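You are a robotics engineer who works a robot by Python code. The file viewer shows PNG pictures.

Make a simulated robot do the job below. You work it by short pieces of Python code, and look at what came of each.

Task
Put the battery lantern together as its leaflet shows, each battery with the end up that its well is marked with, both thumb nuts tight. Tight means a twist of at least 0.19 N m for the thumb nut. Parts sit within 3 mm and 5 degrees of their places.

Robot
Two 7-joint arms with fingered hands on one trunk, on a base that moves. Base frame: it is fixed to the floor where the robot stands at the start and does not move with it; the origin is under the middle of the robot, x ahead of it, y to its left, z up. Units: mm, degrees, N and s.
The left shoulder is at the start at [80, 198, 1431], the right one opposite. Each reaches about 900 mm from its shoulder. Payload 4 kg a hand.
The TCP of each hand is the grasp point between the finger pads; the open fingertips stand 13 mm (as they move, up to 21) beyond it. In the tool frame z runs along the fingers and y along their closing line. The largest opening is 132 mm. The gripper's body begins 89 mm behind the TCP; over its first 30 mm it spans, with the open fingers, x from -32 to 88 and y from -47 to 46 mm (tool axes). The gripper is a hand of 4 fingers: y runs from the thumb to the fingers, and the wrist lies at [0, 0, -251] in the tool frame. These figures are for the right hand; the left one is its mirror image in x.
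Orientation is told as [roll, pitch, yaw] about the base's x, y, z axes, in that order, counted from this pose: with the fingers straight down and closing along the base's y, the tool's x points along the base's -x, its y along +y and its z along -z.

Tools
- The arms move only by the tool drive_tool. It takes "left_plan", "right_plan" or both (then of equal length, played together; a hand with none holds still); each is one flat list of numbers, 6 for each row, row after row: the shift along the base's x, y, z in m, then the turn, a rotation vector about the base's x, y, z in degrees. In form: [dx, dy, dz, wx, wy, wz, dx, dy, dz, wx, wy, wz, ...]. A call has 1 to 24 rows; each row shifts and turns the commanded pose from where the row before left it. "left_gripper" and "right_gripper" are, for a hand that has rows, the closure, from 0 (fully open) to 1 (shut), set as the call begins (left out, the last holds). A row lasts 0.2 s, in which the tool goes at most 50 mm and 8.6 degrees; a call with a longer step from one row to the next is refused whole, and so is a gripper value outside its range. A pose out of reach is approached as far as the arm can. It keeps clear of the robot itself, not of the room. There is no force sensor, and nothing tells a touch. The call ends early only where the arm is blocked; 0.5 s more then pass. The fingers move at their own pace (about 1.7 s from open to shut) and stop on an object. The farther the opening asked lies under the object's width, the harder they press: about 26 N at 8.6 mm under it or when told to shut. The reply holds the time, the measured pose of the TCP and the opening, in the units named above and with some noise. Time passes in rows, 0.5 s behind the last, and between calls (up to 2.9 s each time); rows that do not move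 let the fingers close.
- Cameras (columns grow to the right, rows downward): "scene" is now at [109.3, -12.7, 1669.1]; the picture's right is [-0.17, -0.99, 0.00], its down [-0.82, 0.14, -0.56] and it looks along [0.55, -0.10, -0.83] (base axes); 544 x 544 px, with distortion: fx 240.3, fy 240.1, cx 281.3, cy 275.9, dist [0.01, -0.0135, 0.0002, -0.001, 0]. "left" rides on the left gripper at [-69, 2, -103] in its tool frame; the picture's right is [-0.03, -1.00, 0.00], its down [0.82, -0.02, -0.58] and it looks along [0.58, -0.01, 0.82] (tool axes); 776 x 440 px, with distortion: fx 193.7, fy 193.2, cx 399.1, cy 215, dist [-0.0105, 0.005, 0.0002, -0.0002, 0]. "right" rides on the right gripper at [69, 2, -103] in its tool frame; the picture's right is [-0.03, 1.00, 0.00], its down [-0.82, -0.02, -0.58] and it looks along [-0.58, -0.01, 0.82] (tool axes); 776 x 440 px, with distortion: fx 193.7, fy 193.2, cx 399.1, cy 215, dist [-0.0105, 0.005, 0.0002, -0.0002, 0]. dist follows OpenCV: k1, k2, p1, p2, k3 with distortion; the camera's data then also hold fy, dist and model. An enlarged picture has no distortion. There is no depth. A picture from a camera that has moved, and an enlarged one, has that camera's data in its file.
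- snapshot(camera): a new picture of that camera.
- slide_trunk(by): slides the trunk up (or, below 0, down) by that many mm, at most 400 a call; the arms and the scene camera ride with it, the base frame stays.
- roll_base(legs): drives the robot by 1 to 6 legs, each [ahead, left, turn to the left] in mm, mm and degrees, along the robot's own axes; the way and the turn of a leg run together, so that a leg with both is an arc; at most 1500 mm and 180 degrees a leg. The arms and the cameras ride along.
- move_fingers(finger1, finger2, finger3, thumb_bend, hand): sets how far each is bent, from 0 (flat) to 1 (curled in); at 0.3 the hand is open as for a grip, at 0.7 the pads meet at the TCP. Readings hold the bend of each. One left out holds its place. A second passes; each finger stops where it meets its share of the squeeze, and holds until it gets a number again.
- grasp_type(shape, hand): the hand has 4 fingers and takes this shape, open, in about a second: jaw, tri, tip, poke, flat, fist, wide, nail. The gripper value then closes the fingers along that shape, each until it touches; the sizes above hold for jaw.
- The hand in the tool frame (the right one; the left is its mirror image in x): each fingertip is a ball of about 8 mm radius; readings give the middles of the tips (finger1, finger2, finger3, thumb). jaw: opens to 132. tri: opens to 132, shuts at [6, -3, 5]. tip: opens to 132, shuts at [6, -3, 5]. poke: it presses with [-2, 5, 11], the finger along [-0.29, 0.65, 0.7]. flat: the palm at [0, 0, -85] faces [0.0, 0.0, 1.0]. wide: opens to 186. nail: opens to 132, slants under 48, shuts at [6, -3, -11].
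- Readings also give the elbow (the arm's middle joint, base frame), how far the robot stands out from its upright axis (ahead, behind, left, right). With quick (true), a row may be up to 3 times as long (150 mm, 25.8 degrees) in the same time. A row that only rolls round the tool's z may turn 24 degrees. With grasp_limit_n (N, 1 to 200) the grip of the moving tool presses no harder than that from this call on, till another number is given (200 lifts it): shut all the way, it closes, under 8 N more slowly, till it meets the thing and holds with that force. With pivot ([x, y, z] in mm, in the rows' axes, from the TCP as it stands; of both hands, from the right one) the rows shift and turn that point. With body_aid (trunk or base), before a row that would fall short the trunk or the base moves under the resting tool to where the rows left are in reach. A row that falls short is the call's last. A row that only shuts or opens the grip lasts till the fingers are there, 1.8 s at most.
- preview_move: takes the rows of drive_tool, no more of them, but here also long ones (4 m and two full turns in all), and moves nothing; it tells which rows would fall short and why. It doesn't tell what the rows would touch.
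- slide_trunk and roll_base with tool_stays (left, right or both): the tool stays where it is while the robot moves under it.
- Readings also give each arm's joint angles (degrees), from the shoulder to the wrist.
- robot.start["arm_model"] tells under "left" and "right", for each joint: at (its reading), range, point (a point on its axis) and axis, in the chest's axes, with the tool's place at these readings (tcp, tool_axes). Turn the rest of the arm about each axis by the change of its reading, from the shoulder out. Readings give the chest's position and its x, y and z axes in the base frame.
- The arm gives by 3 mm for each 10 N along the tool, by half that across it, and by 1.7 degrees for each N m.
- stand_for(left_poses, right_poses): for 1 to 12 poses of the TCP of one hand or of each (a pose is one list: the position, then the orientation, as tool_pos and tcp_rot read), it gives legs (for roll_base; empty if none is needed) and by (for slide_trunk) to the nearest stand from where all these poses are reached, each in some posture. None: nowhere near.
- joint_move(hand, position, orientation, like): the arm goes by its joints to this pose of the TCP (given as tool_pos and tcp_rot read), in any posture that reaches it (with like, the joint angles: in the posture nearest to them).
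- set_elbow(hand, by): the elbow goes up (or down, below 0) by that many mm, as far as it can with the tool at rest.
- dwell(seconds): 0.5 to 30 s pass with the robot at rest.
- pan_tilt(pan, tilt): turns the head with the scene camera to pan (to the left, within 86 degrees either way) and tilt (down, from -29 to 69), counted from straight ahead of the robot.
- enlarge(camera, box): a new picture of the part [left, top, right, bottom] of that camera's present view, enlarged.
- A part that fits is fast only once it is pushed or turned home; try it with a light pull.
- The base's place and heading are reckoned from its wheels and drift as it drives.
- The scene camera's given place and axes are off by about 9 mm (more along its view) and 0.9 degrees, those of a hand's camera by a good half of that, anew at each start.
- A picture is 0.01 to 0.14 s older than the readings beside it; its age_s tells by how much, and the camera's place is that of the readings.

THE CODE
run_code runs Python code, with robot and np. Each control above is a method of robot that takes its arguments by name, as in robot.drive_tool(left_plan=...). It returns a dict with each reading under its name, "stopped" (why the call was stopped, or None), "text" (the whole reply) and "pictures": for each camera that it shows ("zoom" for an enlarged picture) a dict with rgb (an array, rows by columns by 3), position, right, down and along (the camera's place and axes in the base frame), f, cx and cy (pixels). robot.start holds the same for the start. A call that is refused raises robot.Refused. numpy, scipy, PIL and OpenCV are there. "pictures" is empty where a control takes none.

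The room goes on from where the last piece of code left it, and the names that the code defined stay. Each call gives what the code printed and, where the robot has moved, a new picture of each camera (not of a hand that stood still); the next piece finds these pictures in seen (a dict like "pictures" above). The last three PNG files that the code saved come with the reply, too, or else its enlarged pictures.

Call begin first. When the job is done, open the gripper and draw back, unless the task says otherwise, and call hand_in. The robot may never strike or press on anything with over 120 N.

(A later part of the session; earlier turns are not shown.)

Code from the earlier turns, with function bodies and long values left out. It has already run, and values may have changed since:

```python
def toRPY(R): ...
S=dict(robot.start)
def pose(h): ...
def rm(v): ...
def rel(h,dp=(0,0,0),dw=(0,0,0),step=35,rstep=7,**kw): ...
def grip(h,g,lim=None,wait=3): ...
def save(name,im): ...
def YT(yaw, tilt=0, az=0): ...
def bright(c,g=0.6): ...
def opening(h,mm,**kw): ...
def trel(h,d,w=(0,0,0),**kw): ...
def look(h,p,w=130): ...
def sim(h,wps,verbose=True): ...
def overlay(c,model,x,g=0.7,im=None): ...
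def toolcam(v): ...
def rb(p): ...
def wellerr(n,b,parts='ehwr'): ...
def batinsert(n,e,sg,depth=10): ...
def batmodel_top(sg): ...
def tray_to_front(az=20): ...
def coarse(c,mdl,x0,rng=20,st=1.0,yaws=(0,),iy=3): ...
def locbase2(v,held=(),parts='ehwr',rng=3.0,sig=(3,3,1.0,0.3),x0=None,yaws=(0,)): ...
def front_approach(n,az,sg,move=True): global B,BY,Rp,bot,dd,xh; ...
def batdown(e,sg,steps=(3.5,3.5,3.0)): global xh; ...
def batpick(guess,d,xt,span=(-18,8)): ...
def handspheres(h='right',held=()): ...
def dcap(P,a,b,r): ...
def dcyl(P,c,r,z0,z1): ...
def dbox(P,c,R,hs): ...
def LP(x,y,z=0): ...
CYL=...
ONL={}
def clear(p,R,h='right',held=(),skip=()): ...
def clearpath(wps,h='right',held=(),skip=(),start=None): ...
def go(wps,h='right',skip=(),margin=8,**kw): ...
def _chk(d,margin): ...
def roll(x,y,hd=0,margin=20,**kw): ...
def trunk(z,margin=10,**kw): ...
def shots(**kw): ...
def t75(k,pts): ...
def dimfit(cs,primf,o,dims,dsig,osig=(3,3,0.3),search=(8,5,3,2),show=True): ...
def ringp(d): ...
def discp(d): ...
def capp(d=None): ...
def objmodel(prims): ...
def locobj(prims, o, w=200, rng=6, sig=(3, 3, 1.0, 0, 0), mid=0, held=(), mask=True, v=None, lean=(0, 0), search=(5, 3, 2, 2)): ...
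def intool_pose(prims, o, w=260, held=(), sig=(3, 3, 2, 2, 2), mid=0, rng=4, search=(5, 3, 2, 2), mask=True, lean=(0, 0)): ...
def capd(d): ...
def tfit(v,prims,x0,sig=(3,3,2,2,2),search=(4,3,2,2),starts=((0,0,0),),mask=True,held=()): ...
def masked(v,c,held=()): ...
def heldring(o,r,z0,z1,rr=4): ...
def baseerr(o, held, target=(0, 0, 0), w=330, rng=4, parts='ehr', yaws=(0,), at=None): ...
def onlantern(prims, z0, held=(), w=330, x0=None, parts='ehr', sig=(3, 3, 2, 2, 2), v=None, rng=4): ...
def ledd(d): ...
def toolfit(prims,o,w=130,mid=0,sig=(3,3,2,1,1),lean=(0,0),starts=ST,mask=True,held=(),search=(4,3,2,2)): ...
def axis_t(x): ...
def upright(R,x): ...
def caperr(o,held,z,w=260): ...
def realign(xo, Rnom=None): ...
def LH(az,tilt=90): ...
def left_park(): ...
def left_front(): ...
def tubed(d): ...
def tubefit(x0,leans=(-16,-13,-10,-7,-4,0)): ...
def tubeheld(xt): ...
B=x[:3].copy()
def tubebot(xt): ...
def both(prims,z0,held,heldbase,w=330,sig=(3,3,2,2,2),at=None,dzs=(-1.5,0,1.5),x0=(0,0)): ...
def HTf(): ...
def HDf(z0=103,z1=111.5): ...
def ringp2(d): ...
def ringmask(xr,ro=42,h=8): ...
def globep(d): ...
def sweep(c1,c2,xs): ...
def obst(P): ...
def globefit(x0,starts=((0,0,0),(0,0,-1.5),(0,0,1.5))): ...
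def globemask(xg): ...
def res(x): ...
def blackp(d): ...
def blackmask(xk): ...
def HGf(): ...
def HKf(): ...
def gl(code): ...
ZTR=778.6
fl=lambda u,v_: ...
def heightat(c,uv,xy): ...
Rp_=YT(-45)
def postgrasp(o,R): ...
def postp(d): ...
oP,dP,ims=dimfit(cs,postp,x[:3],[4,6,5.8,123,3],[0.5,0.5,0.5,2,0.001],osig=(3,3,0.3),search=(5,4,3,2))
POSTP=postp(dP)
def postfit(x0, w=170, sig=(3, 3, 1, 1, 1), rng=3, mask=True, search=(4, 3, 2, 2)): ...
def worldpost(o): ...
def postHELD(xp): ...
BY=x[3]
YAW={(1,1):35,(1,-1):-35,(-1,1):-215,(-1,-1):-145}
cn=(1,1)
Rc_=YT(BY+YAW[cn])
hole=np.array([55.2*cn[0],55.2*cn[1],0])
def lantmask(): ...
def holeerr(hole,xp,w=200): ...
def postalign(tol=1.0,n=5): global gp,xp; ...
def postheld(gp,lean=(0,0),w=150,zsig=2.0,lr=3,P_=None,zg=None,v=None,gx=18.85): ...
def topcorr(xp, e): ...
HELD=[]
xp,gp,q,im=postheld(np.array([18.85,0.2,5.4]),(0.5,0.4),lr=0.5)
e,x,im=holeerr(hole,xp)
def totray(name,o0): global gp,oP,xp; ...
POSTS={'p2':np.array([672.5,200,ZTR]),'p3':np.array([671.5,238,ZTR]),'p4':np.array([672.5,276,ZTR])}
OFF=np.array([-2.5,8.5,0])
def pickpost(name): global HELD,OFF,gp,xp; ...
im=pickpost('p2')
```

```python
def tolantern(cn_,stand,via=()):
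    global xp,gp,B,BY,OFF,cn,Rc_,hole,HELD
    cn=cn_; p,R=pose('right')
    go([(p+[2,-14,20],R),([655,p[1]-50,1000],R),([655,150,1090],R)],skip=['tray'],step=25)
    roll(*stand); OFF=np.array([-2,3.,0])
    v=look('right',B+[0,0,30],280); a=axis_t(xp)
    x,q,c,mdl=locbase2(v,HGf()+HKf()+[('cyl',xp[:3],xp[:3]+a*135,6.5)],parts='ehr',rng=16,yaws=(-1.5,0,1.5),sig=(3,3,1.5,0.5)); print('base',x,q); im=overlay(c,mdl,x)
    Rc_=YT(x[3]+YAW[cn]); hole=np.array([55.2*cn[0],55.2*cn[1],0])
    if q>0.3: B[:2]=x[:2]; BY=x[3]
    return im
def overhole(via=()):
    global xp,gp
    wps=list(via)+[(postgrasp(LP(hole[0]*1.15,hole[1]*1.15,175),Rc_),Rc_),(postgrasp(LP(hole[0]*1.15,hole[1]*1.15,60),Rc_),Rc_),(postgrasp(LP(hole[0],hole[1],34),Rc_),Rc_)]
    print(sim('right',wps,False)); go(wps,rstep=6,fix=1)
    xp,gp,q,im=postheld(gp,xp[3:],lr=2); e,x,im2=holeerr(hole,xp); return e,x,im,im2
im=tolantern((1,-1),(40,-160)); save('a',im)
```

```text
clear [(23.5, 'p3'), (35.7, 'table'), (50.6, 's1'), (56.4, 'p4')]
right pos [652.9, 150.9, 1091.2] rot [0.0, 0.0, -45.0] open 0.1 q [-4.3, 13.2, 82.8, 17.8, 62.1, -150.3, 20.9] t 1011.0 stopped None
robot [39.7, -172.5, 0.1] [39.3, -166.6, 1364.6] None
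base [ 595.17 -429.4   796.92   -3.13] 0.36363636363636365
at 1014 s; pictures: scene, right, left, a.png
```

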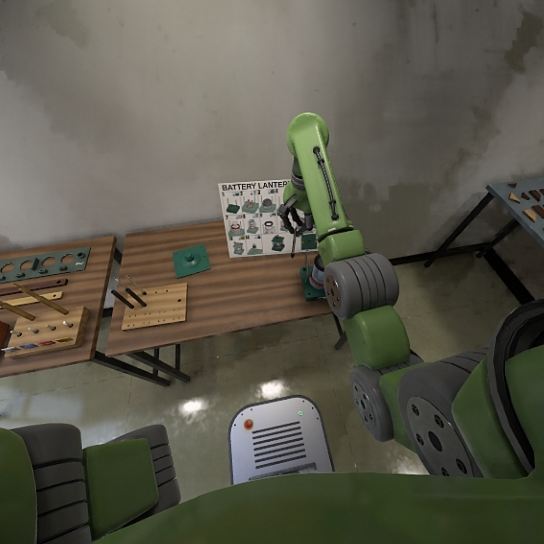

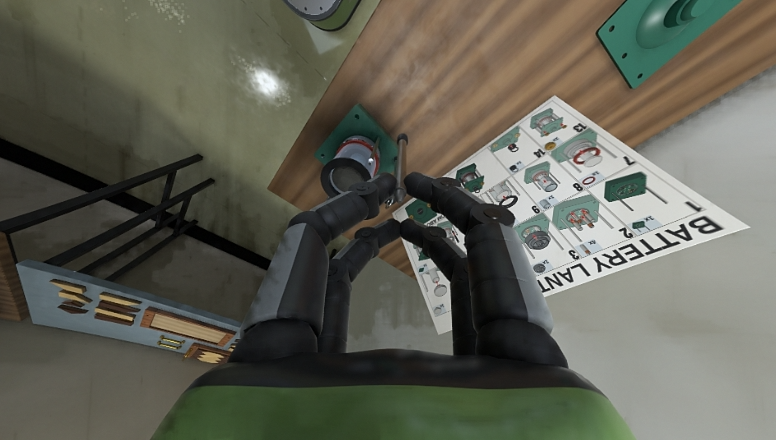

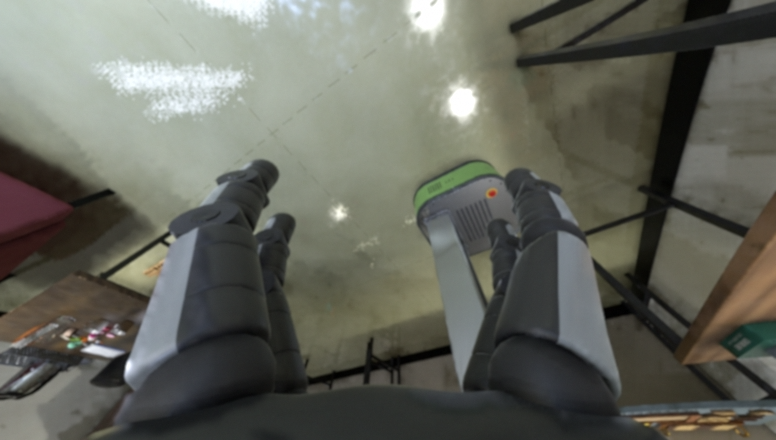

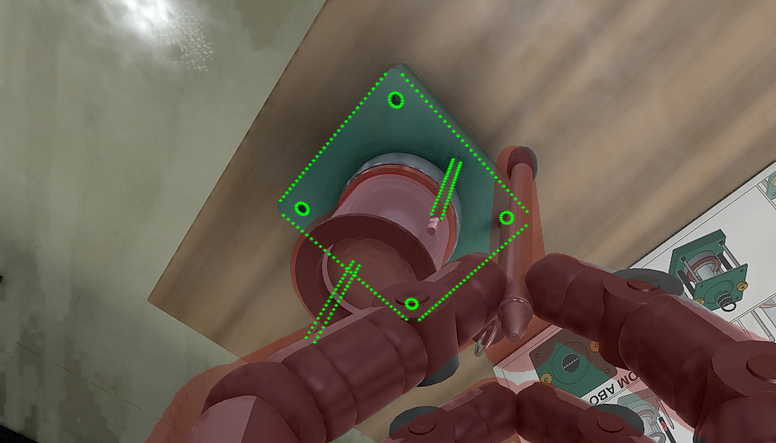

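```python
e,x,im,im2=overhole(); save('a',im); save('b',im2)
```

```text
{'dmin': 508, 'dmax': 587, 'J2min': 17, 'J6min': 123, 'J7': (-23, 15), 'err': np.float64(0.0)}
clear [(19.0, 'base'), (25.9, 'rod+1'), (29.6, 'cap'), (30.2, 'red')]
right pos [661.4, -498.1, 945.3] rot [0.1, 0.2, -38.0] open 0.5 q [13.9, 29.1, 38.5, 31.2, 42.7, -122.6, -23.2] t 1019.9 stopped None
grip point [18.85  0.95  6.17] lean [-0.46 -0.7 ] foot [ 19.74   2.31 117.15] q 0.80
base [ 594.77 -429.26  794.41   -2.91] q 0.24 pin->hole [  0.04  -3.67 -22.82] axis [ 0.   -0.02  1.  ]
at 1020 s; pictures: scene, right, a.png, b.png
```

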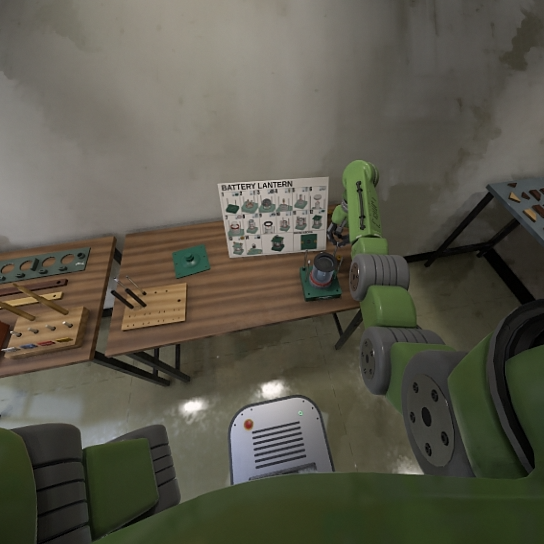

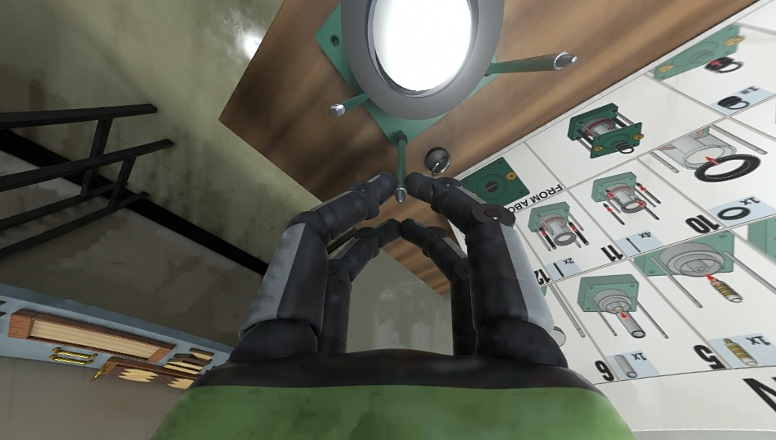

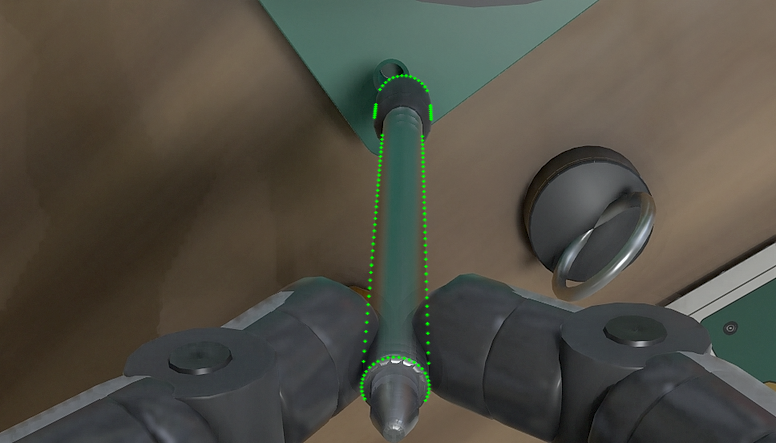

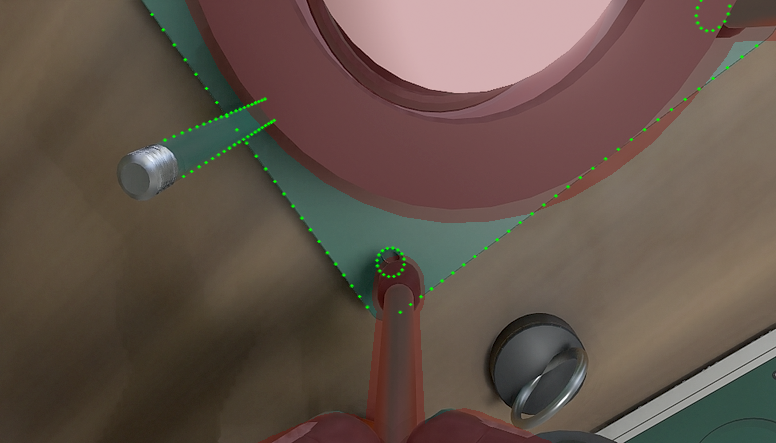

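```python
def startpin(e,x):
    global xp,gp,B,BY
    B[:2]=x[:2]; BY=x[3]
    rel('right',[e[0],e[1],e[2]+3.5],step=6)
    e,im,ok=postalign()
    if ok:
        rel('right',[e[0]*0.5,e[1]*0.5,e[2]-3.5],step=3)
        xp,gp,q,im1=postheld(gp,xp[3:],lr=1); save('b',im1)
        e,x,im=holeerr(hole,xp); print('top',topcorr(xp,e))
    save('a',im); return e,ok
e,ok=startpin(e,x)
```

```text
grip point [18.85  0.93  6.15] lean [-0.29 -0.35] foot [ 19.4    1.62 117.15] q 0.82
base [ 596.08 -429.73  795.48   -2.88] q 0.23 pin->hole [-1.71  0.34 -3.61] axis [-0.01 -0.01  1.  ]
grip point [18.85  0.94  6.13] lean [-0.01 -0.38] foot [ 18.86   1.66 117.13] q 0.82
base [ 594.26 -429.97  796.43   -2.9 ] q 0.22 pin->hole [-1.15  1.   -2.69] axis [-0.01 -0.01  1.  ]
grip point [18.85  0.94  6.24] lean [-0.74 -0.41] foot [ 20.28   1.72 117.23] q 0.77
base [ 593.97 -429.65  796.02   -2.92] q 0.20 pin->hole [ 1.12 -0.91 -2.  ] axis [-0.   -0.02  1.  ]
grip point [18.85  0.93  6.44] lean [-1.23 -0.41] foot [ 21.24   1.73 117.42] q 0.79
base [ 594.76 -430.89  797.02   -2.96] q 0.23 pin->hole [ 1.3  -1.15 -2.3 ] axis [ 0.01 -0.02  1.  ]
grip point [18.85  0.93  6.5 ] lean [-1.28 -0.38] foot [ 21.32   1.67 117.47] q 0.75
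base [ 594.5  -431.08  796.14   -2.88] q 0.23 pin->hole [ 1.23 -1.16 -3.24] axis [ 0.01 -0.02  1.  ]
at 1024 s; pictures: scene, right, a.png
```

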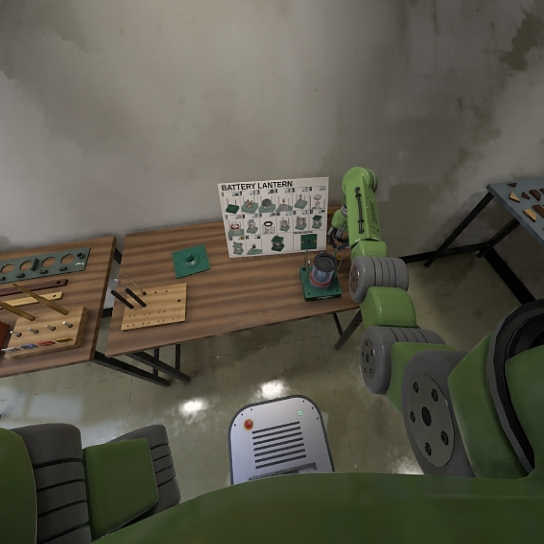

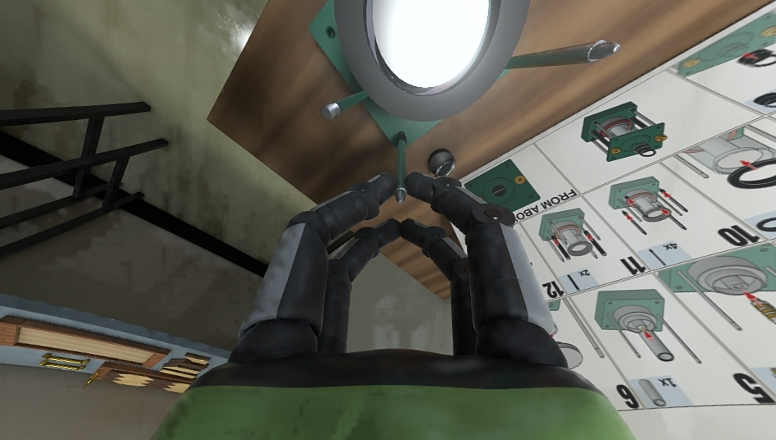

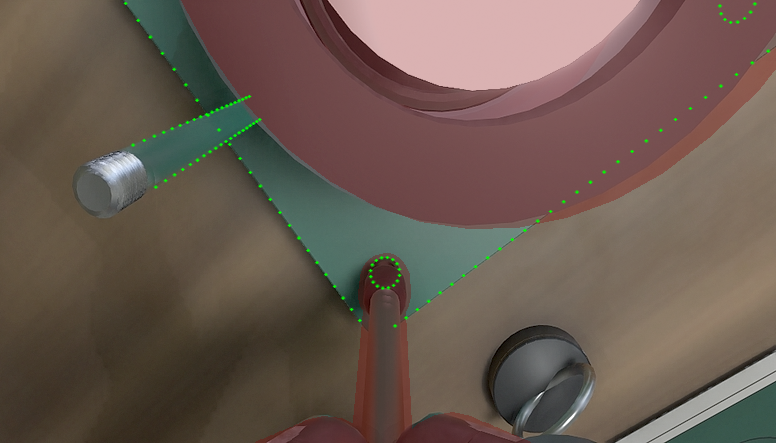

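```python
rel('right',[0,0,3.5])
e,im,ok=postalign(tol=0.9)
if ok:
    rel('right',[e[0]*0.5,e[1]*0.5,e[2]-3.5],step=3)
    xp,gp,q,im1=postheld(gp,xp[3:],lr=1); save('b',im1)
    e,x,im=holeerr(hole,xp); print('top',topcorr(xp,e))
save('a',im)
```

```text
grip point [18.85  0.94  6.15] lean [-0.05 -0.34] foot [ 18.94   1.59 117.15] q 0.86
base [ 596.34 -430.49  795.8    -2.94] q 0.28 pin->hole [-2.59  1.55 -7.1 ] axis [-0.01 -0.01  1.  ]
grip point [18.85  0.93  6.18] lean [-0.41 -0.36] foot [ 19.65   1.62 117.17] q 0.80
base [ 595.24 -429.98  795.56   -2.83] q 0.23 pin->hole [ 0.11  1.15 -6.31] axis [-0.   -0.01  1.  ]
grip point [18.85  0.94  6.17] lean [-0.21 -0.41] foot [ 19.25   1.73 117.17] q 0.84
base [ 595.73 -429.04  796.51   -2.94] q 0.21 pin->hole [-0.13  0.17 -5.97] axis [-0.01 -0.01  1.  ]
grip point [18.85  0.94  6.15] lean [-0.22 -0.47] foot [ 19.27   1.86 117.15] q 0.85
base [ 595.16 -428.63  796.22   -2.91] q 0.17 pin->hole [-0.04 -0.32  3.33] axis [-0.01 -0.01  1.  ]
top [0.94 1.  ]
at 1027 s; pictures: scene, right, b.png, a.png
```

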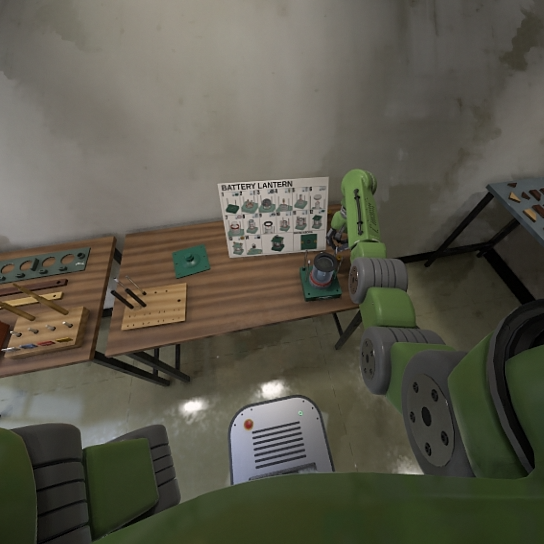

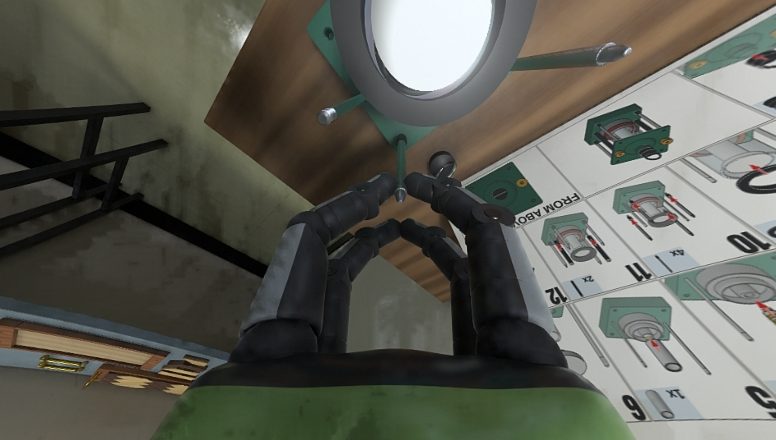

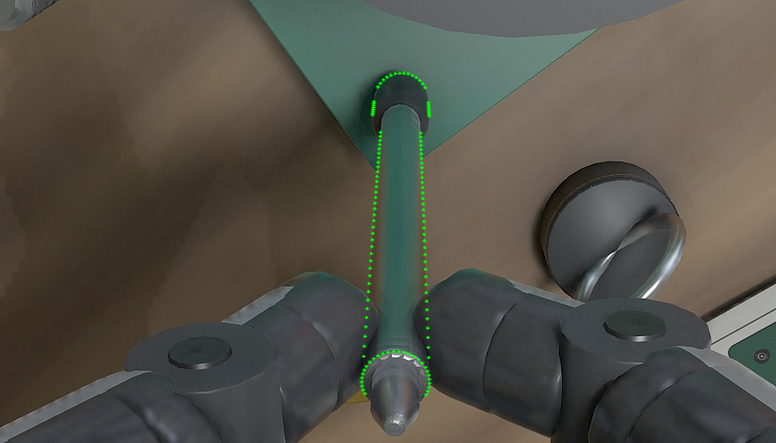

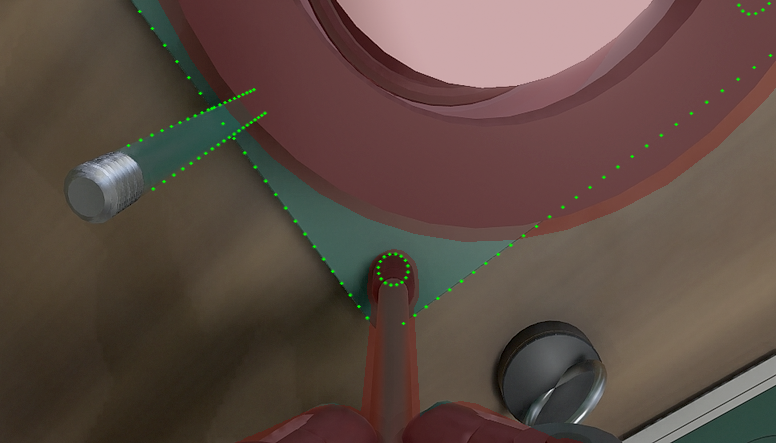

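```python
def seatpost(e):
    global xp,gp,HELD
    d=topcorr(xp,e)
    rel('right',[d[0],d[1],-3],step=1.5)
    rel('right',[0,0,-(11-e[2]-3)-2.5],step=2)
    xp,gp,q,im=postheld(gp,xp[3:],lr=0.7); e,x,im=holeerr(hole,xp); print('top',topcorr(xp,e))
    if e[2]<9: return e
    rel('right',[0,0,1.0])
    opening('right',22); HELD=[]
    xp,gp,q,im=postheld(gp,xp[3:],lr=0.7); save('a',im); e,x,im=holeerr(hole,xp); print('top',topcorr(xp,e))
    ONL['post%d%d'%cn]=(hole[0],hole[1],4,135); return e
e=seatpost(e)
```

```text
grip point [18.85  1.16  5.77] lean [-0.15  0.31] foot [ 19.13   0.57 116.76] q 0.92
base [ 595.31 -430.62  796.31   -2.99] q 0.19 pin->hole [-0.02 -0.19 11.1 ] axis [ 0. -0.  1.]
top [-0.11 -0.14]
open 21.0 tips [[18.0, 18.9, 4.5], [-18.1, 19.2, 4.9], [-17.8, -19.1, 5.3], [17.7, -18.5, 5.5]] [0.63, 0.64, 0.64, 0.64]
grip point [18.85  1.26  5.01] lean [-0.13  0.28] foot [ 19.11   0.73 116.01] q 0.86
base [ 595.77 -429.54  796.27   -2.99] q 0.18 pin->hole [ 0.05  0.01 11.35] axis [-0.  0.  1.]
top [ 0.19 -0.03]
at 1032 s; pictures: scene, right, a.png
```

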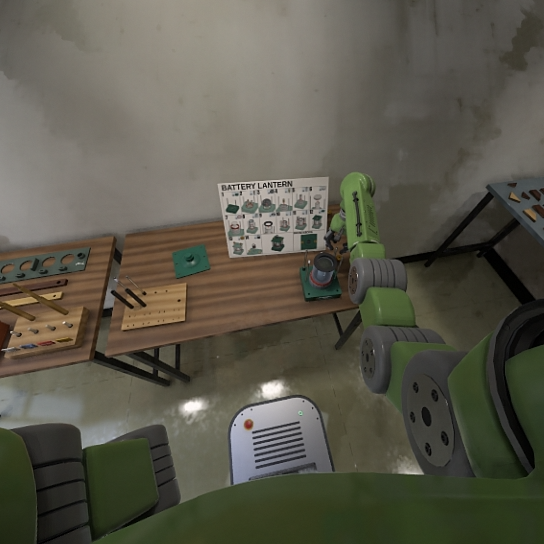

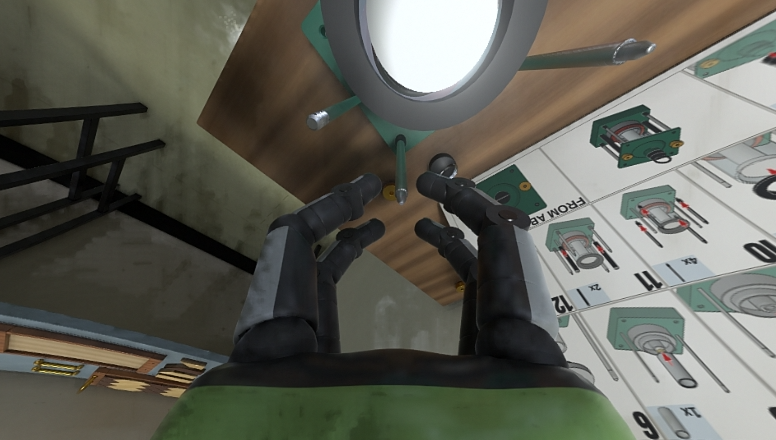

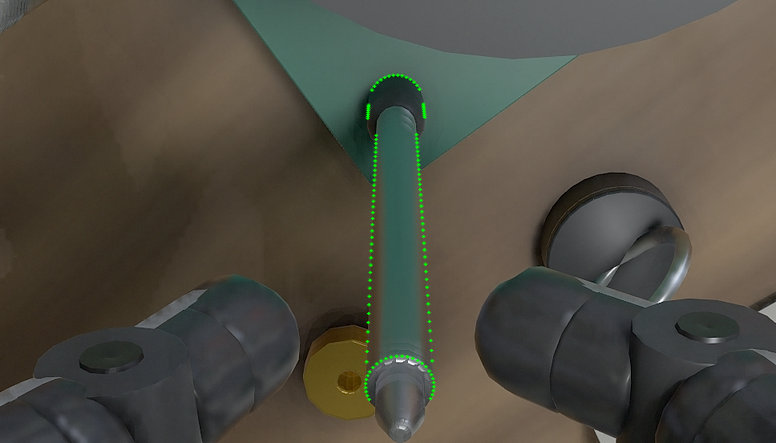

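```python
def totray(name,o0):
    global oP,xp,gp,OFF
    p,R=pose('right'); yw=toRPY(R)[2]; yw=yw-360 if yw>95 else yw
    rel('right',[0,0,45],step=12)
    n=int(abs(yw+45)//60)+1; p=p+[0,0,85]; pe=rb([590,-170,0])*[1,1,0]+[0,0,1010]
    go([(p,R)]+[(p+(pe-p)*(i+1)/n,YT(yw+(-45-yw)*(i+1)/n)) for i in range(n)],rstep=8,step=30)
    roll(80,320); OFF=np.array([-4,11,0.])
    g=postgrasp(o0,Rp_)
    go([(g+[0,0,70],Rp_),(g+[0,0,50],Rp_)],fix=1)
    x,q,im=locobj(POSTP,o0,w=130,mid=70,rng=12,sig=(3,3,0.3,0.3,0.3)); oP=x[:3].copy(); return im
im=totray('p3',POSTS['p3']+[-2,3,0]); save('a',im)
```

```text
clear [(24.3, 'post1-1'), (41.2, 'rod-1'), (47.6, 'black'), (53.7, 'globe')]
right pos [630.9, -340.6, 1009.1] rot [-0.1, 0.1, -45.1] open 21.1 q [-2.8, 12.8, 67.1, 27.2, 51.4, -136.4, 9.4] t 1035.9 stopped None
robot [73.6, 309.9, 0.1] [75.3, 317.5, 1364.1] None
clear [(20.0, 'p3'), (25.8, 'p4'), (38.3, 's1'), (60.0, 's2')]
right pos [683.4, 227.6, 945.7] rot [0.1, -0.3, -45.1] open 21.1 q [-12.0, 21.0, 51.3, 25.8, 41.2, -120.8, 8.6] t 1041.8 stopped None
obj [662.2  242.41 777.84  -0.09   0.12] q 0.98 in tool [ 26.33  -4.85 167.71]
at 1042 s; pictures: scene, right, left, a.png
```

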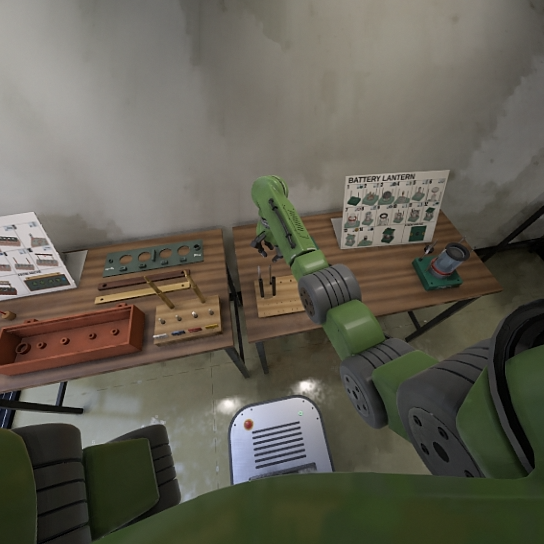

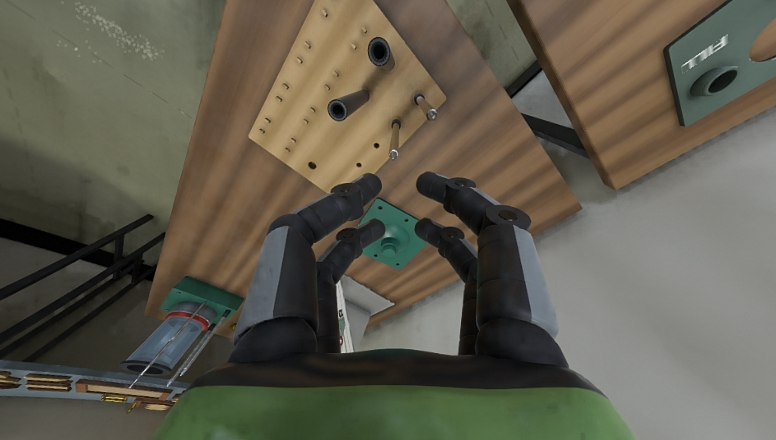

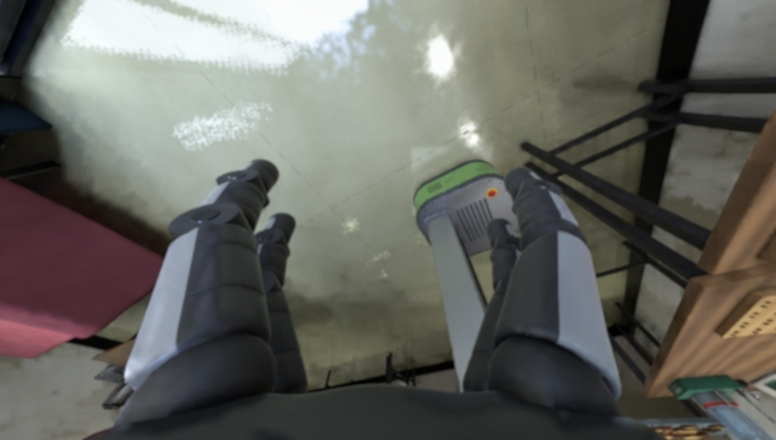

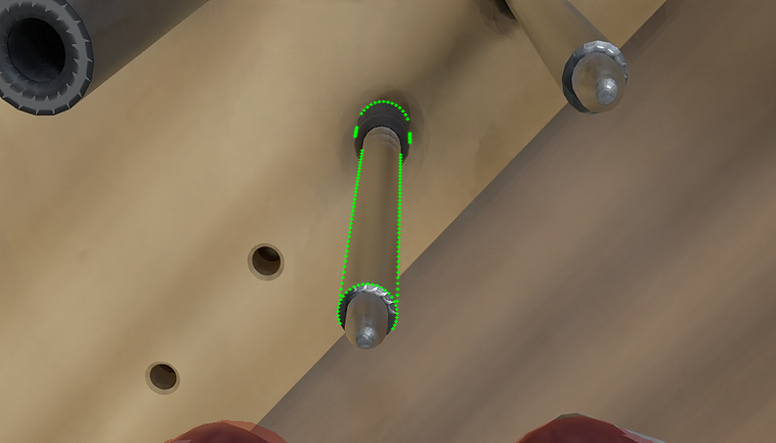

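```python
im=pickpost('p3'); save('a',im)
```

```text
OFF [-11.8   13.41   0.  ]
clear [(12.6, 'p4'), (17.1, 's1'), (50.2, 's2'), (102.5, 'tray')]
right pos [675.6, 228.7, 894.1] rot [0.0, -0.4, -45.0] open 21.1 q [-12.3, 19.8, 45.5, 27.2, 36.8, -112.8, 4.5] t 1044.2 stopped None
grip point [19.41  0.71  6.74] lean [-0.09  0.05] foot [ 19.59   0.62 117.74] q 0.94
grip point [18.83  0.24  6.67] lean [-0.05  0.03] foot [ 18.92   0.19 117.67] q 0.92
open 14.5 tips [[18.0, 15.6, 5.3], [-18.1, 14.2, 4.7], [-17.7, -14.6, 4.5], [18.2, -15.5, 4.9]] [0.66, 0.66, 0.66, 0.65]
open 2.5 tips [[18.1, 9.1, 5.0], [-18.0, 5.3, 4.3], [-18.5, -6.9, 3.4], [17.3, -9.8, 4.7]] [0.69, 0.71, 0.71, 0.68]
grip point [18.85 -0.55  6.69] lean [-0.09 -0.16] foot [ 19.02  -0.23 117.69] q 0.64
grip point [18.85 -0.85  5.65] lean [-0.07 -1.17] foot [ 18.98   1.41 116.63] q 0.87
[[18.1, 9.1, 5.0], [-18.0, 5.3, 4.3], [-18.5, -6.9, 3.4], [17.3, -9.8, 4.7]]
at 1050 s; pictures: scene, right, a.png
```

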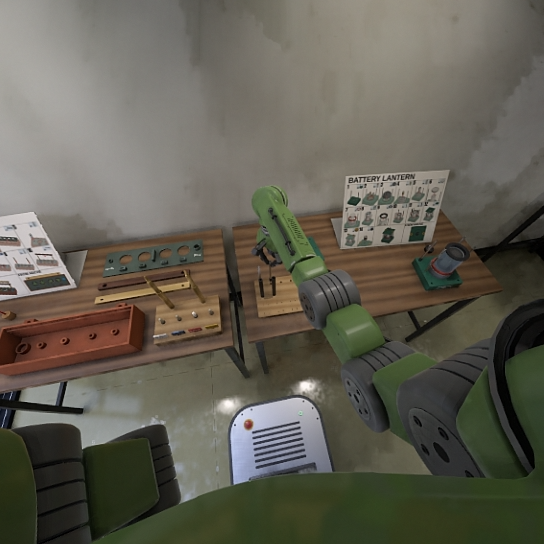

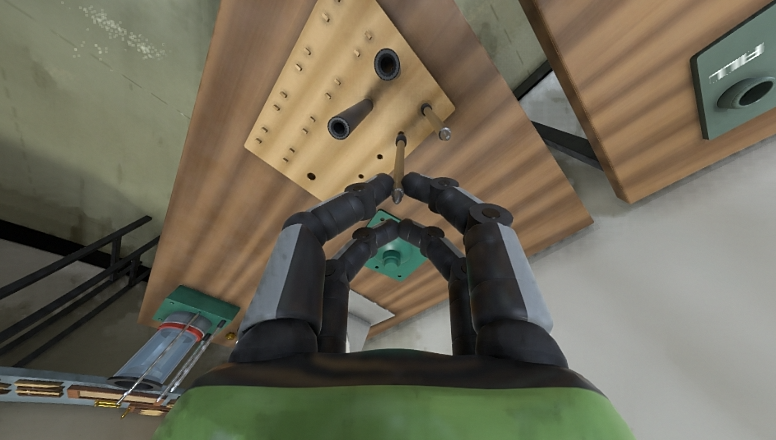

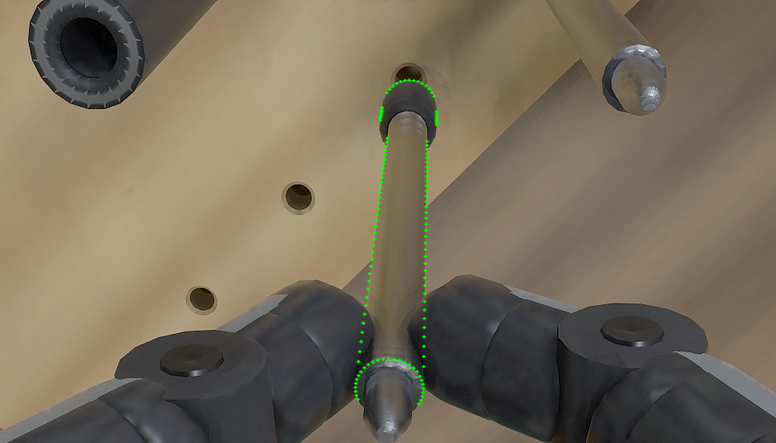

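```python
im=tolantern((-1,-1),(-5,-130)); save('c',im)
p,R=pose('right')
e,x,im,im2=overhole(via=[((p+postgrasp(LP(hole[0]*1.15,hole[1]*1.15,175),Rc_))/2,YT(-97))]); save('a',im); save('b',im2)
```

```text
clear [(22.3, 'p4'), (30.8, 's1'), (35.7, 'table'), (50.8, 's2')]
right pos [653.4, 150.4, 1086.9] rot [-0.4, 0.2, -44.4] open 2.5 q [-3.9, 14.7, 81.8, 16.0, 60.3, -148.2, 18.8] t 1054.4 stopped None
robot [-6.0, -135.1, -0.1] [-5.9, -136.6, 1363.8] None
base [ 591.61 -432.98  797.3    -2.72] 0.23863636363636365
{'dmin': 470, 'dmax': 504, 'J2min': -3, 'J6min': 123, 'J7': (25, 95), 'err': np.float64(0.0)}
clear [(19.9, 'base'), (29.4, 'cap'), (30.0, 'red'), (30.8, 'black')]
right pos [522.2, -491.0, 946.9] rot [-0.3, 0.2, -147.9] open 2.9 q [19.7, -0.7, 76.5, 26.0, 45.7, -127.3, 83.8] t 1066.1 stopped None
grip point [18.85 -0.41  4.96] lean [0.06 1.65] foot [ 18.74  -3.6  115.92] q 0.88
base [ 594.41 -431.    796.     -2.75] q 0.29 pin->hole [  0.62  -6.55 -24.08] axis [ 0.02 -0.03  1.  ]
at 1066 s; pictures: scene, right, left, c.png, a.png, b.png
```

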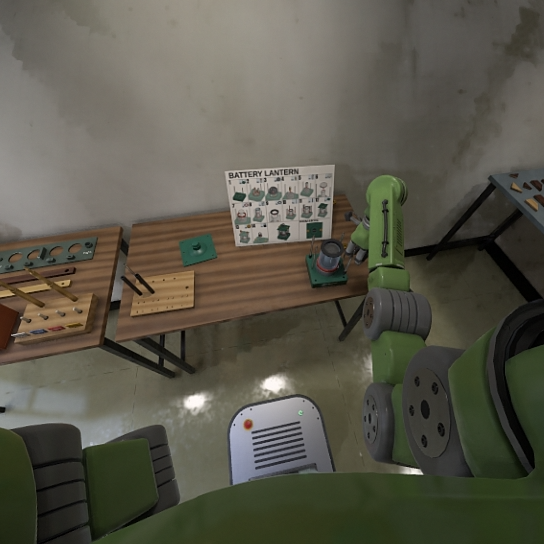

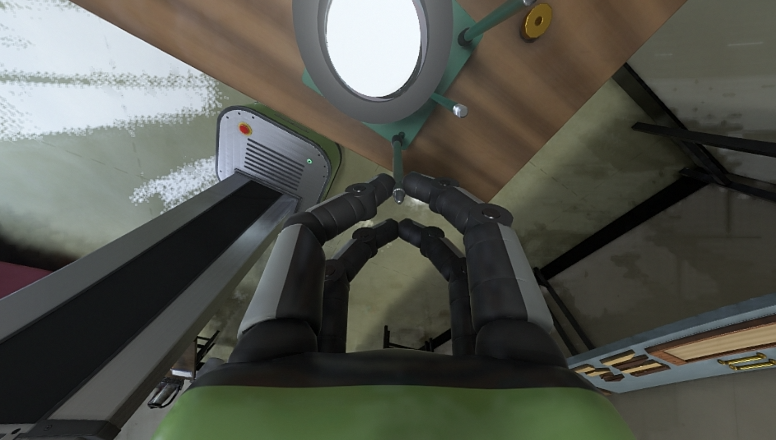

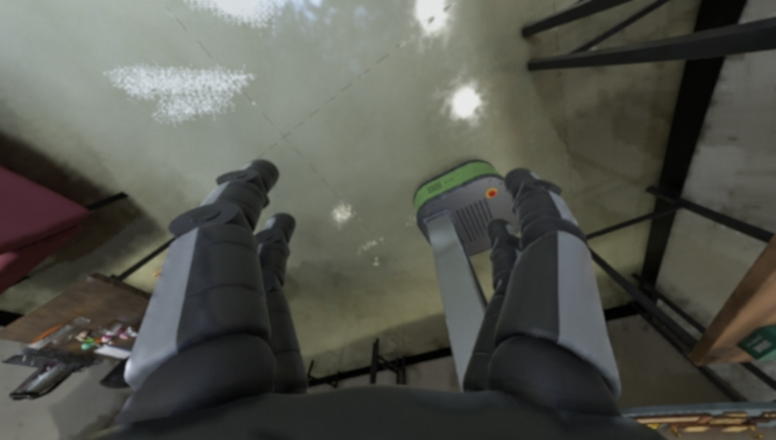

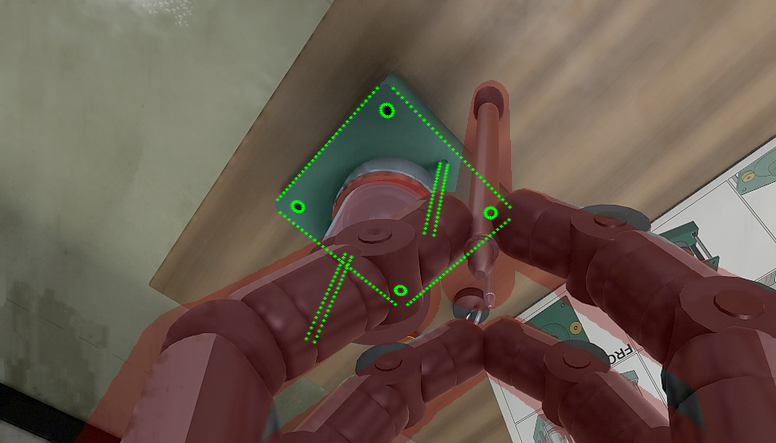

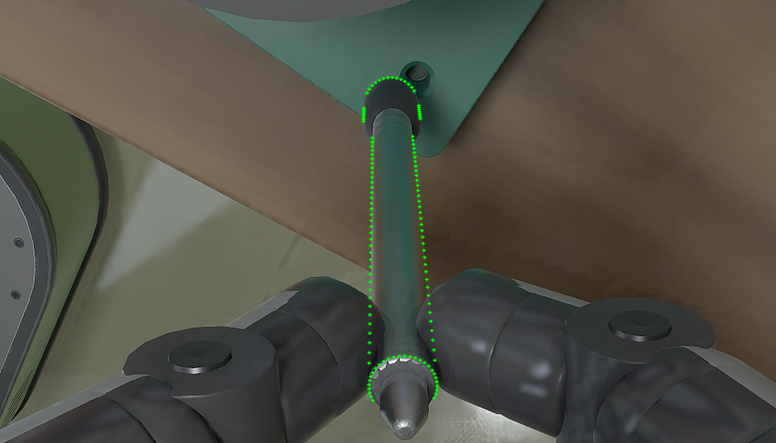

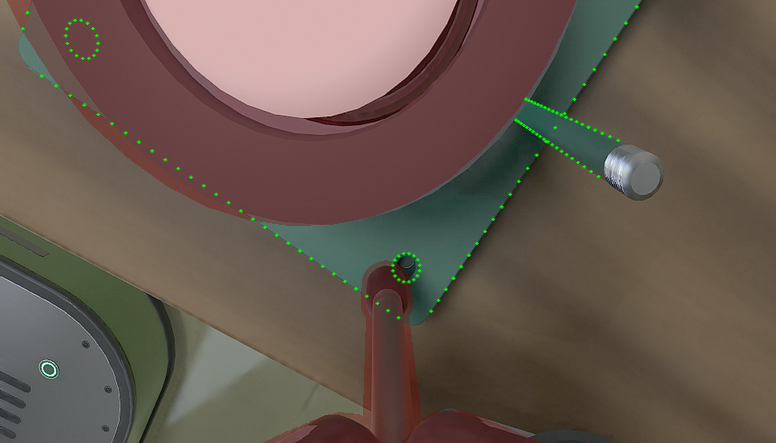

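```python
def startpin(e,x):
    global xp,gp,B,BY
    B[:2]=x[:2]; BY=x[3]
    rel('right',[e[0],e[1],e[2]+7],step=6)
    e,im,ok=postalign(tol=0.9,n=7)
    if ok:
        z0=gp[2]
        rel('right',[e[0]*0.5,e[1]*0.5,e[2]-3],step=3)
        xp,gp,q,im1=postheld(gp,xp[3:],lr=1); save('b',im1)
        e,x,im=holeerr(hole,xp); print('top',topcorr(xp,e))
        ok=e[2]>1.8 and np.linalg.norm(e[:2])<1.2 and gp[2]>z0-0.5
    save('a',im); return e,ok
e,ok=startpin(e,x); print(ok)
if ok: e=seatpost(e)
```

```text
grip point [18.85 -0.43  5.4 ] lean [-1.17  1.9 ] foot [ 21.11  -4.11 116.31] q 0.74
base [ 592.87 -432.33  794.85   -2.82] q 0.27 pin->hole [-1.6  -1.37 -5.84] axis [ 0.   -0.05  1.  ]
grip point [18.85 -0.42  5.05] lean [0.09 1.73] foot [ 18.68  -3.77 116.  ] q 0.87
base [ 592.94 -432.27  794.73   -2.85] q 0.28 pin->hole [ 0.82  0.64 -5.76] axis [ 0.02 -0.03  1.  ]
grip point [18.85 -0.42  5.02] lean [-0.07  1.81] foot [ 18.99  -3.93 115.96] q 0.84
base [ 592.94 -432.13  794.96   -2.83] q 0.28 pin->hole [ 0.63  0.54 -5.57] axis [ 0.02 -0.03  1.  ]
grip point [18.85 -0.89  4.92] lean [-0.73  1.46] foot [ 20.27  -3.72 115.88] q 0.82
base [ 592.8  -431.84  794.22   -2.84] q 0.27 pin->hole [-0.75 -0.07  2.6 ] axis [ 0.   -0.03  1.  ]
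top [-1.06  4.16]
True
grip point [18.85 -0.72  2.64] lean [0.54 0.09] foot [ 17.8   -0.9  113.64] q 0.65
base [ 593.35 -432.35  796.21   -2.76] q 0.23 pin->hole [-0.66 -0.75  7.38] axis [ 0. -0.  1.]
top [-0.96 -0.45]
at 1072 s; pictures: scene, right, b.png, a.png
```

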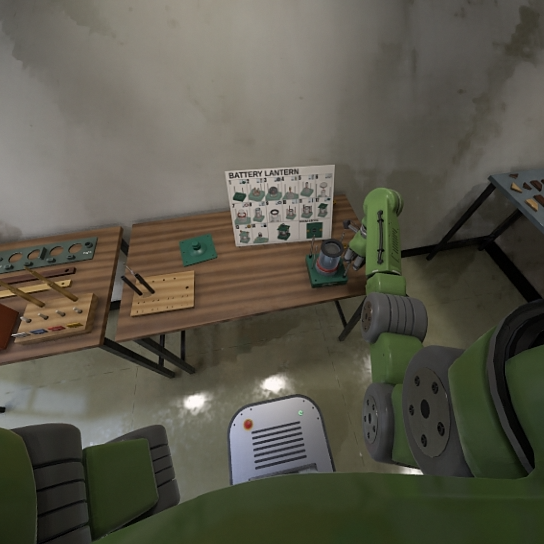

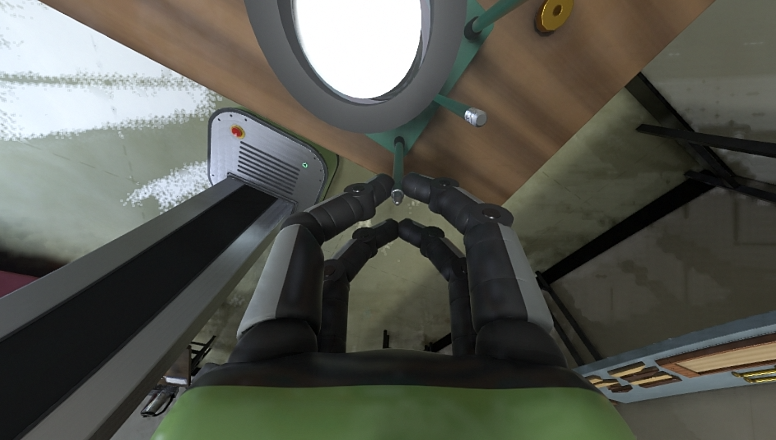

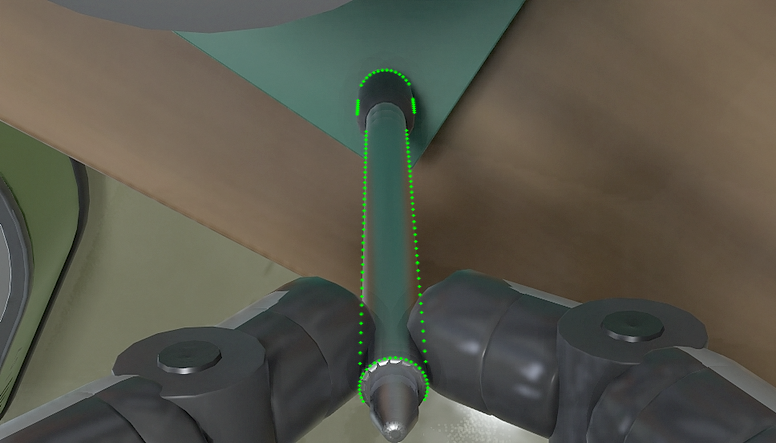

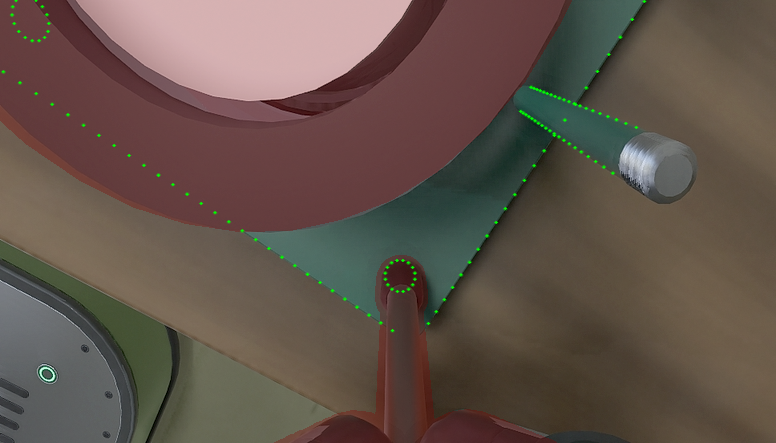

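```python
xp,gp,q,im=postheld(np.array([18.85,-0.7,4.5]),(0,0),lr=0.7); save('a',im); e,x,im=holeerr(hole,xp); print('top',topcorr(xp,e))
p,R=pose('right'); print(p, p[2]-B[2])
z=look('scene',LP(hole[0],hole[1],10),90); save('b',bright(z,0.7))
```

```text
grip point [18.85 -0.92  3.55] lean [ 0.71 -0.13] foot [ 17.47  -0.68 114.54] q 0.79
base [ 593.36 -432.36  796.16   -2.76] q 0.23 pin->hole [-0.5  -0.34  8.24] axis [0. 0. 1.]
top [-0.86 -0.63]
[ 520.9 -495.   913.3] 117.29999999999995
at 1072 s; pictures: a.png, b.png
```

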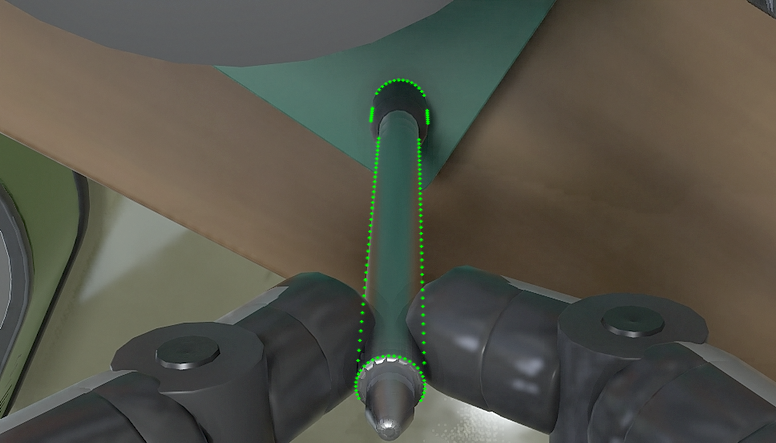

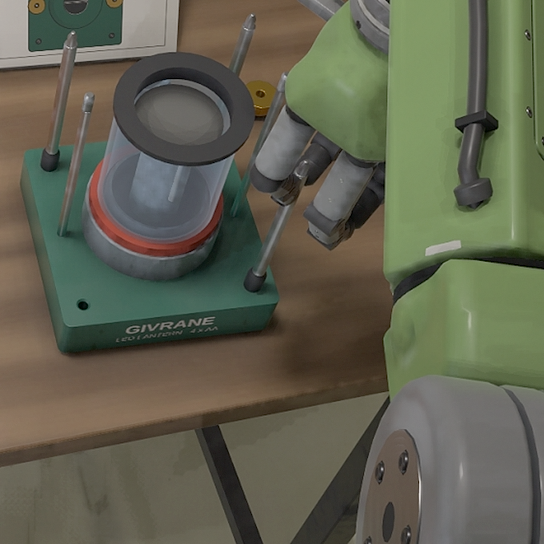

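```python
rel('right',[-0.6,-0.4,-1.8],step=1)
xp,gp,q,im=postheld(gp,(0.3,0),lr=0.7); e,x,im=holeerr(hole,xp)
rel('right',[0,0,1.2])
opening('right',22); HELD=[]
ONL['post%d%d'%cn]=(hole[0],hole[1],4,135)
xp,gp,q,im=postfit(worldpost(x[:3]+rm([0,0,x[3]])@hole),sig=(3,3,3,1,1),rng=2); save('a',im); e,x,im=holeerr(hole,xp); print('top',topcorr(xp,e))
```

```text
grip point [18.85 -1.    3.5 ] lean [ 0.75 -0.05] foot [ 17.4   -0.9  114.49] q 0.87
base [ 592.78 -431.95  795.68   -2.81] q 0.23 pin->hole [-0.43 -0.28  8.79] axis [0. 0. 1.]
open 21.9 tips [[18.3, 19.6, 4.8], [-18.0, 18.5, 4.1], [-18.4, -18.5, 6.1], [17.9, -18.0, 4.9]] [0.64, 0.64, 0.63, 0.64]
grip point [19.9  -1.13 -0.54] lean [ 0.33 -0.26] foot [ 19.26  -0.63 110.46] q 0.87
base [ 593.96 -431.25  794.27   -2.8 ] q 0.20 pin->hole [-0.25 -0.2   9.56] axis [ 0. -0.  1.]
top [-0.64 -0.09]
at 1075 s; pictures: scene, right, a.png
```

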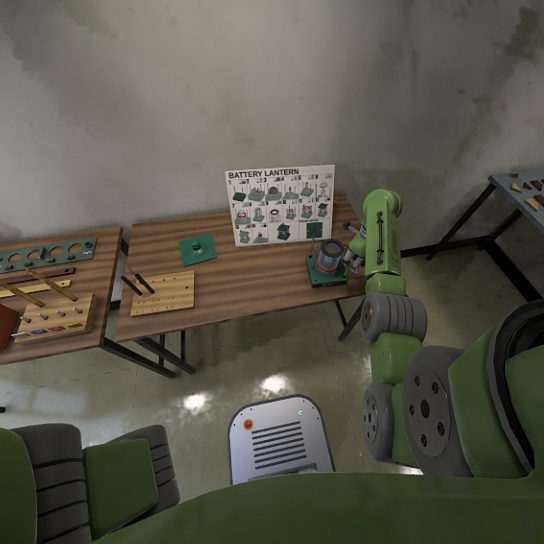

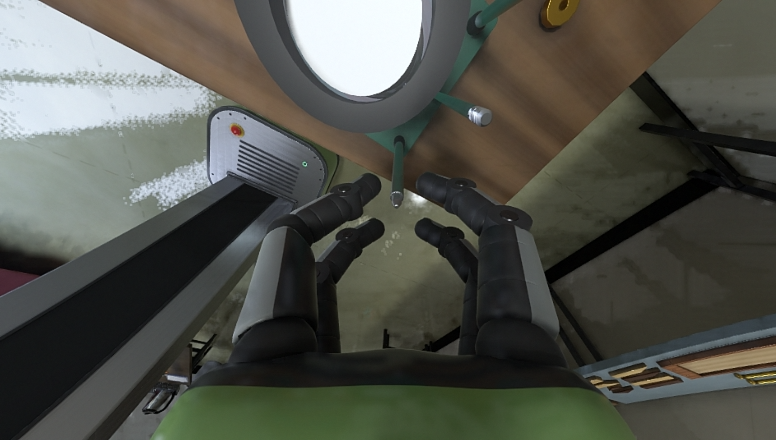

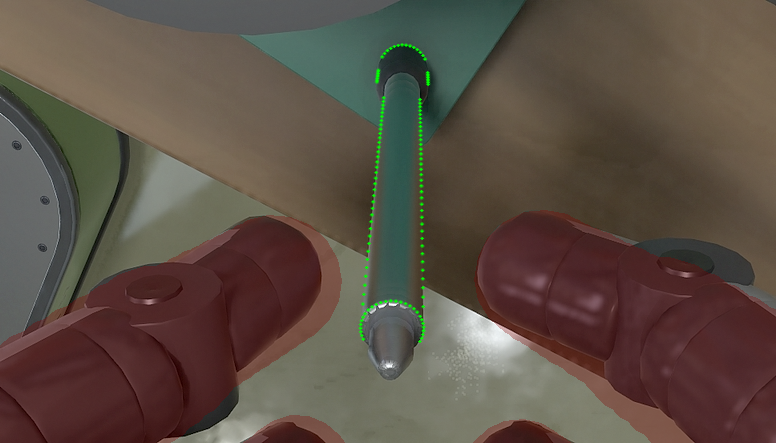

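```python
im=totray('p4',POSTS['p4']+[-8,3,0]); save('a',im)
```

```text
clear [(20.4, 'post-1-1'), (39.9, 'rod-1'), (44.3, 'black'), (50.3, 'globe')]
right pos [584.5, -302.8, 1010.5] rot [0.5, 0.0, -45.1] open 21.9 q [-3.1, 12.8, 66.1, 29.6, 53.1, -138.4, 11.1] t 1082.1 stopped None
robot [74.7, 311.3, 0.5] [76.1, 309.6, 1360.2] None
clear [(19.9, 'p4'), (37.2, 's2'), (41.4, 's1'), (148.7, 'lstuff')]
right pos [676.8, 266.6, 944.7] rot [-0.4, -0.3, -44.9] open 21.9 q [-15.9, 23.1, 48.6, 26.1, 41.1, -120.9, 13.0] t 1088.4 stopped None
obj [660.3  284.19 778.22  -0.06   0.22] q 0.99 in tool [ 24.97   1.97 166.34]
at 1088 s; pictures: scene, right, left, a.png
```

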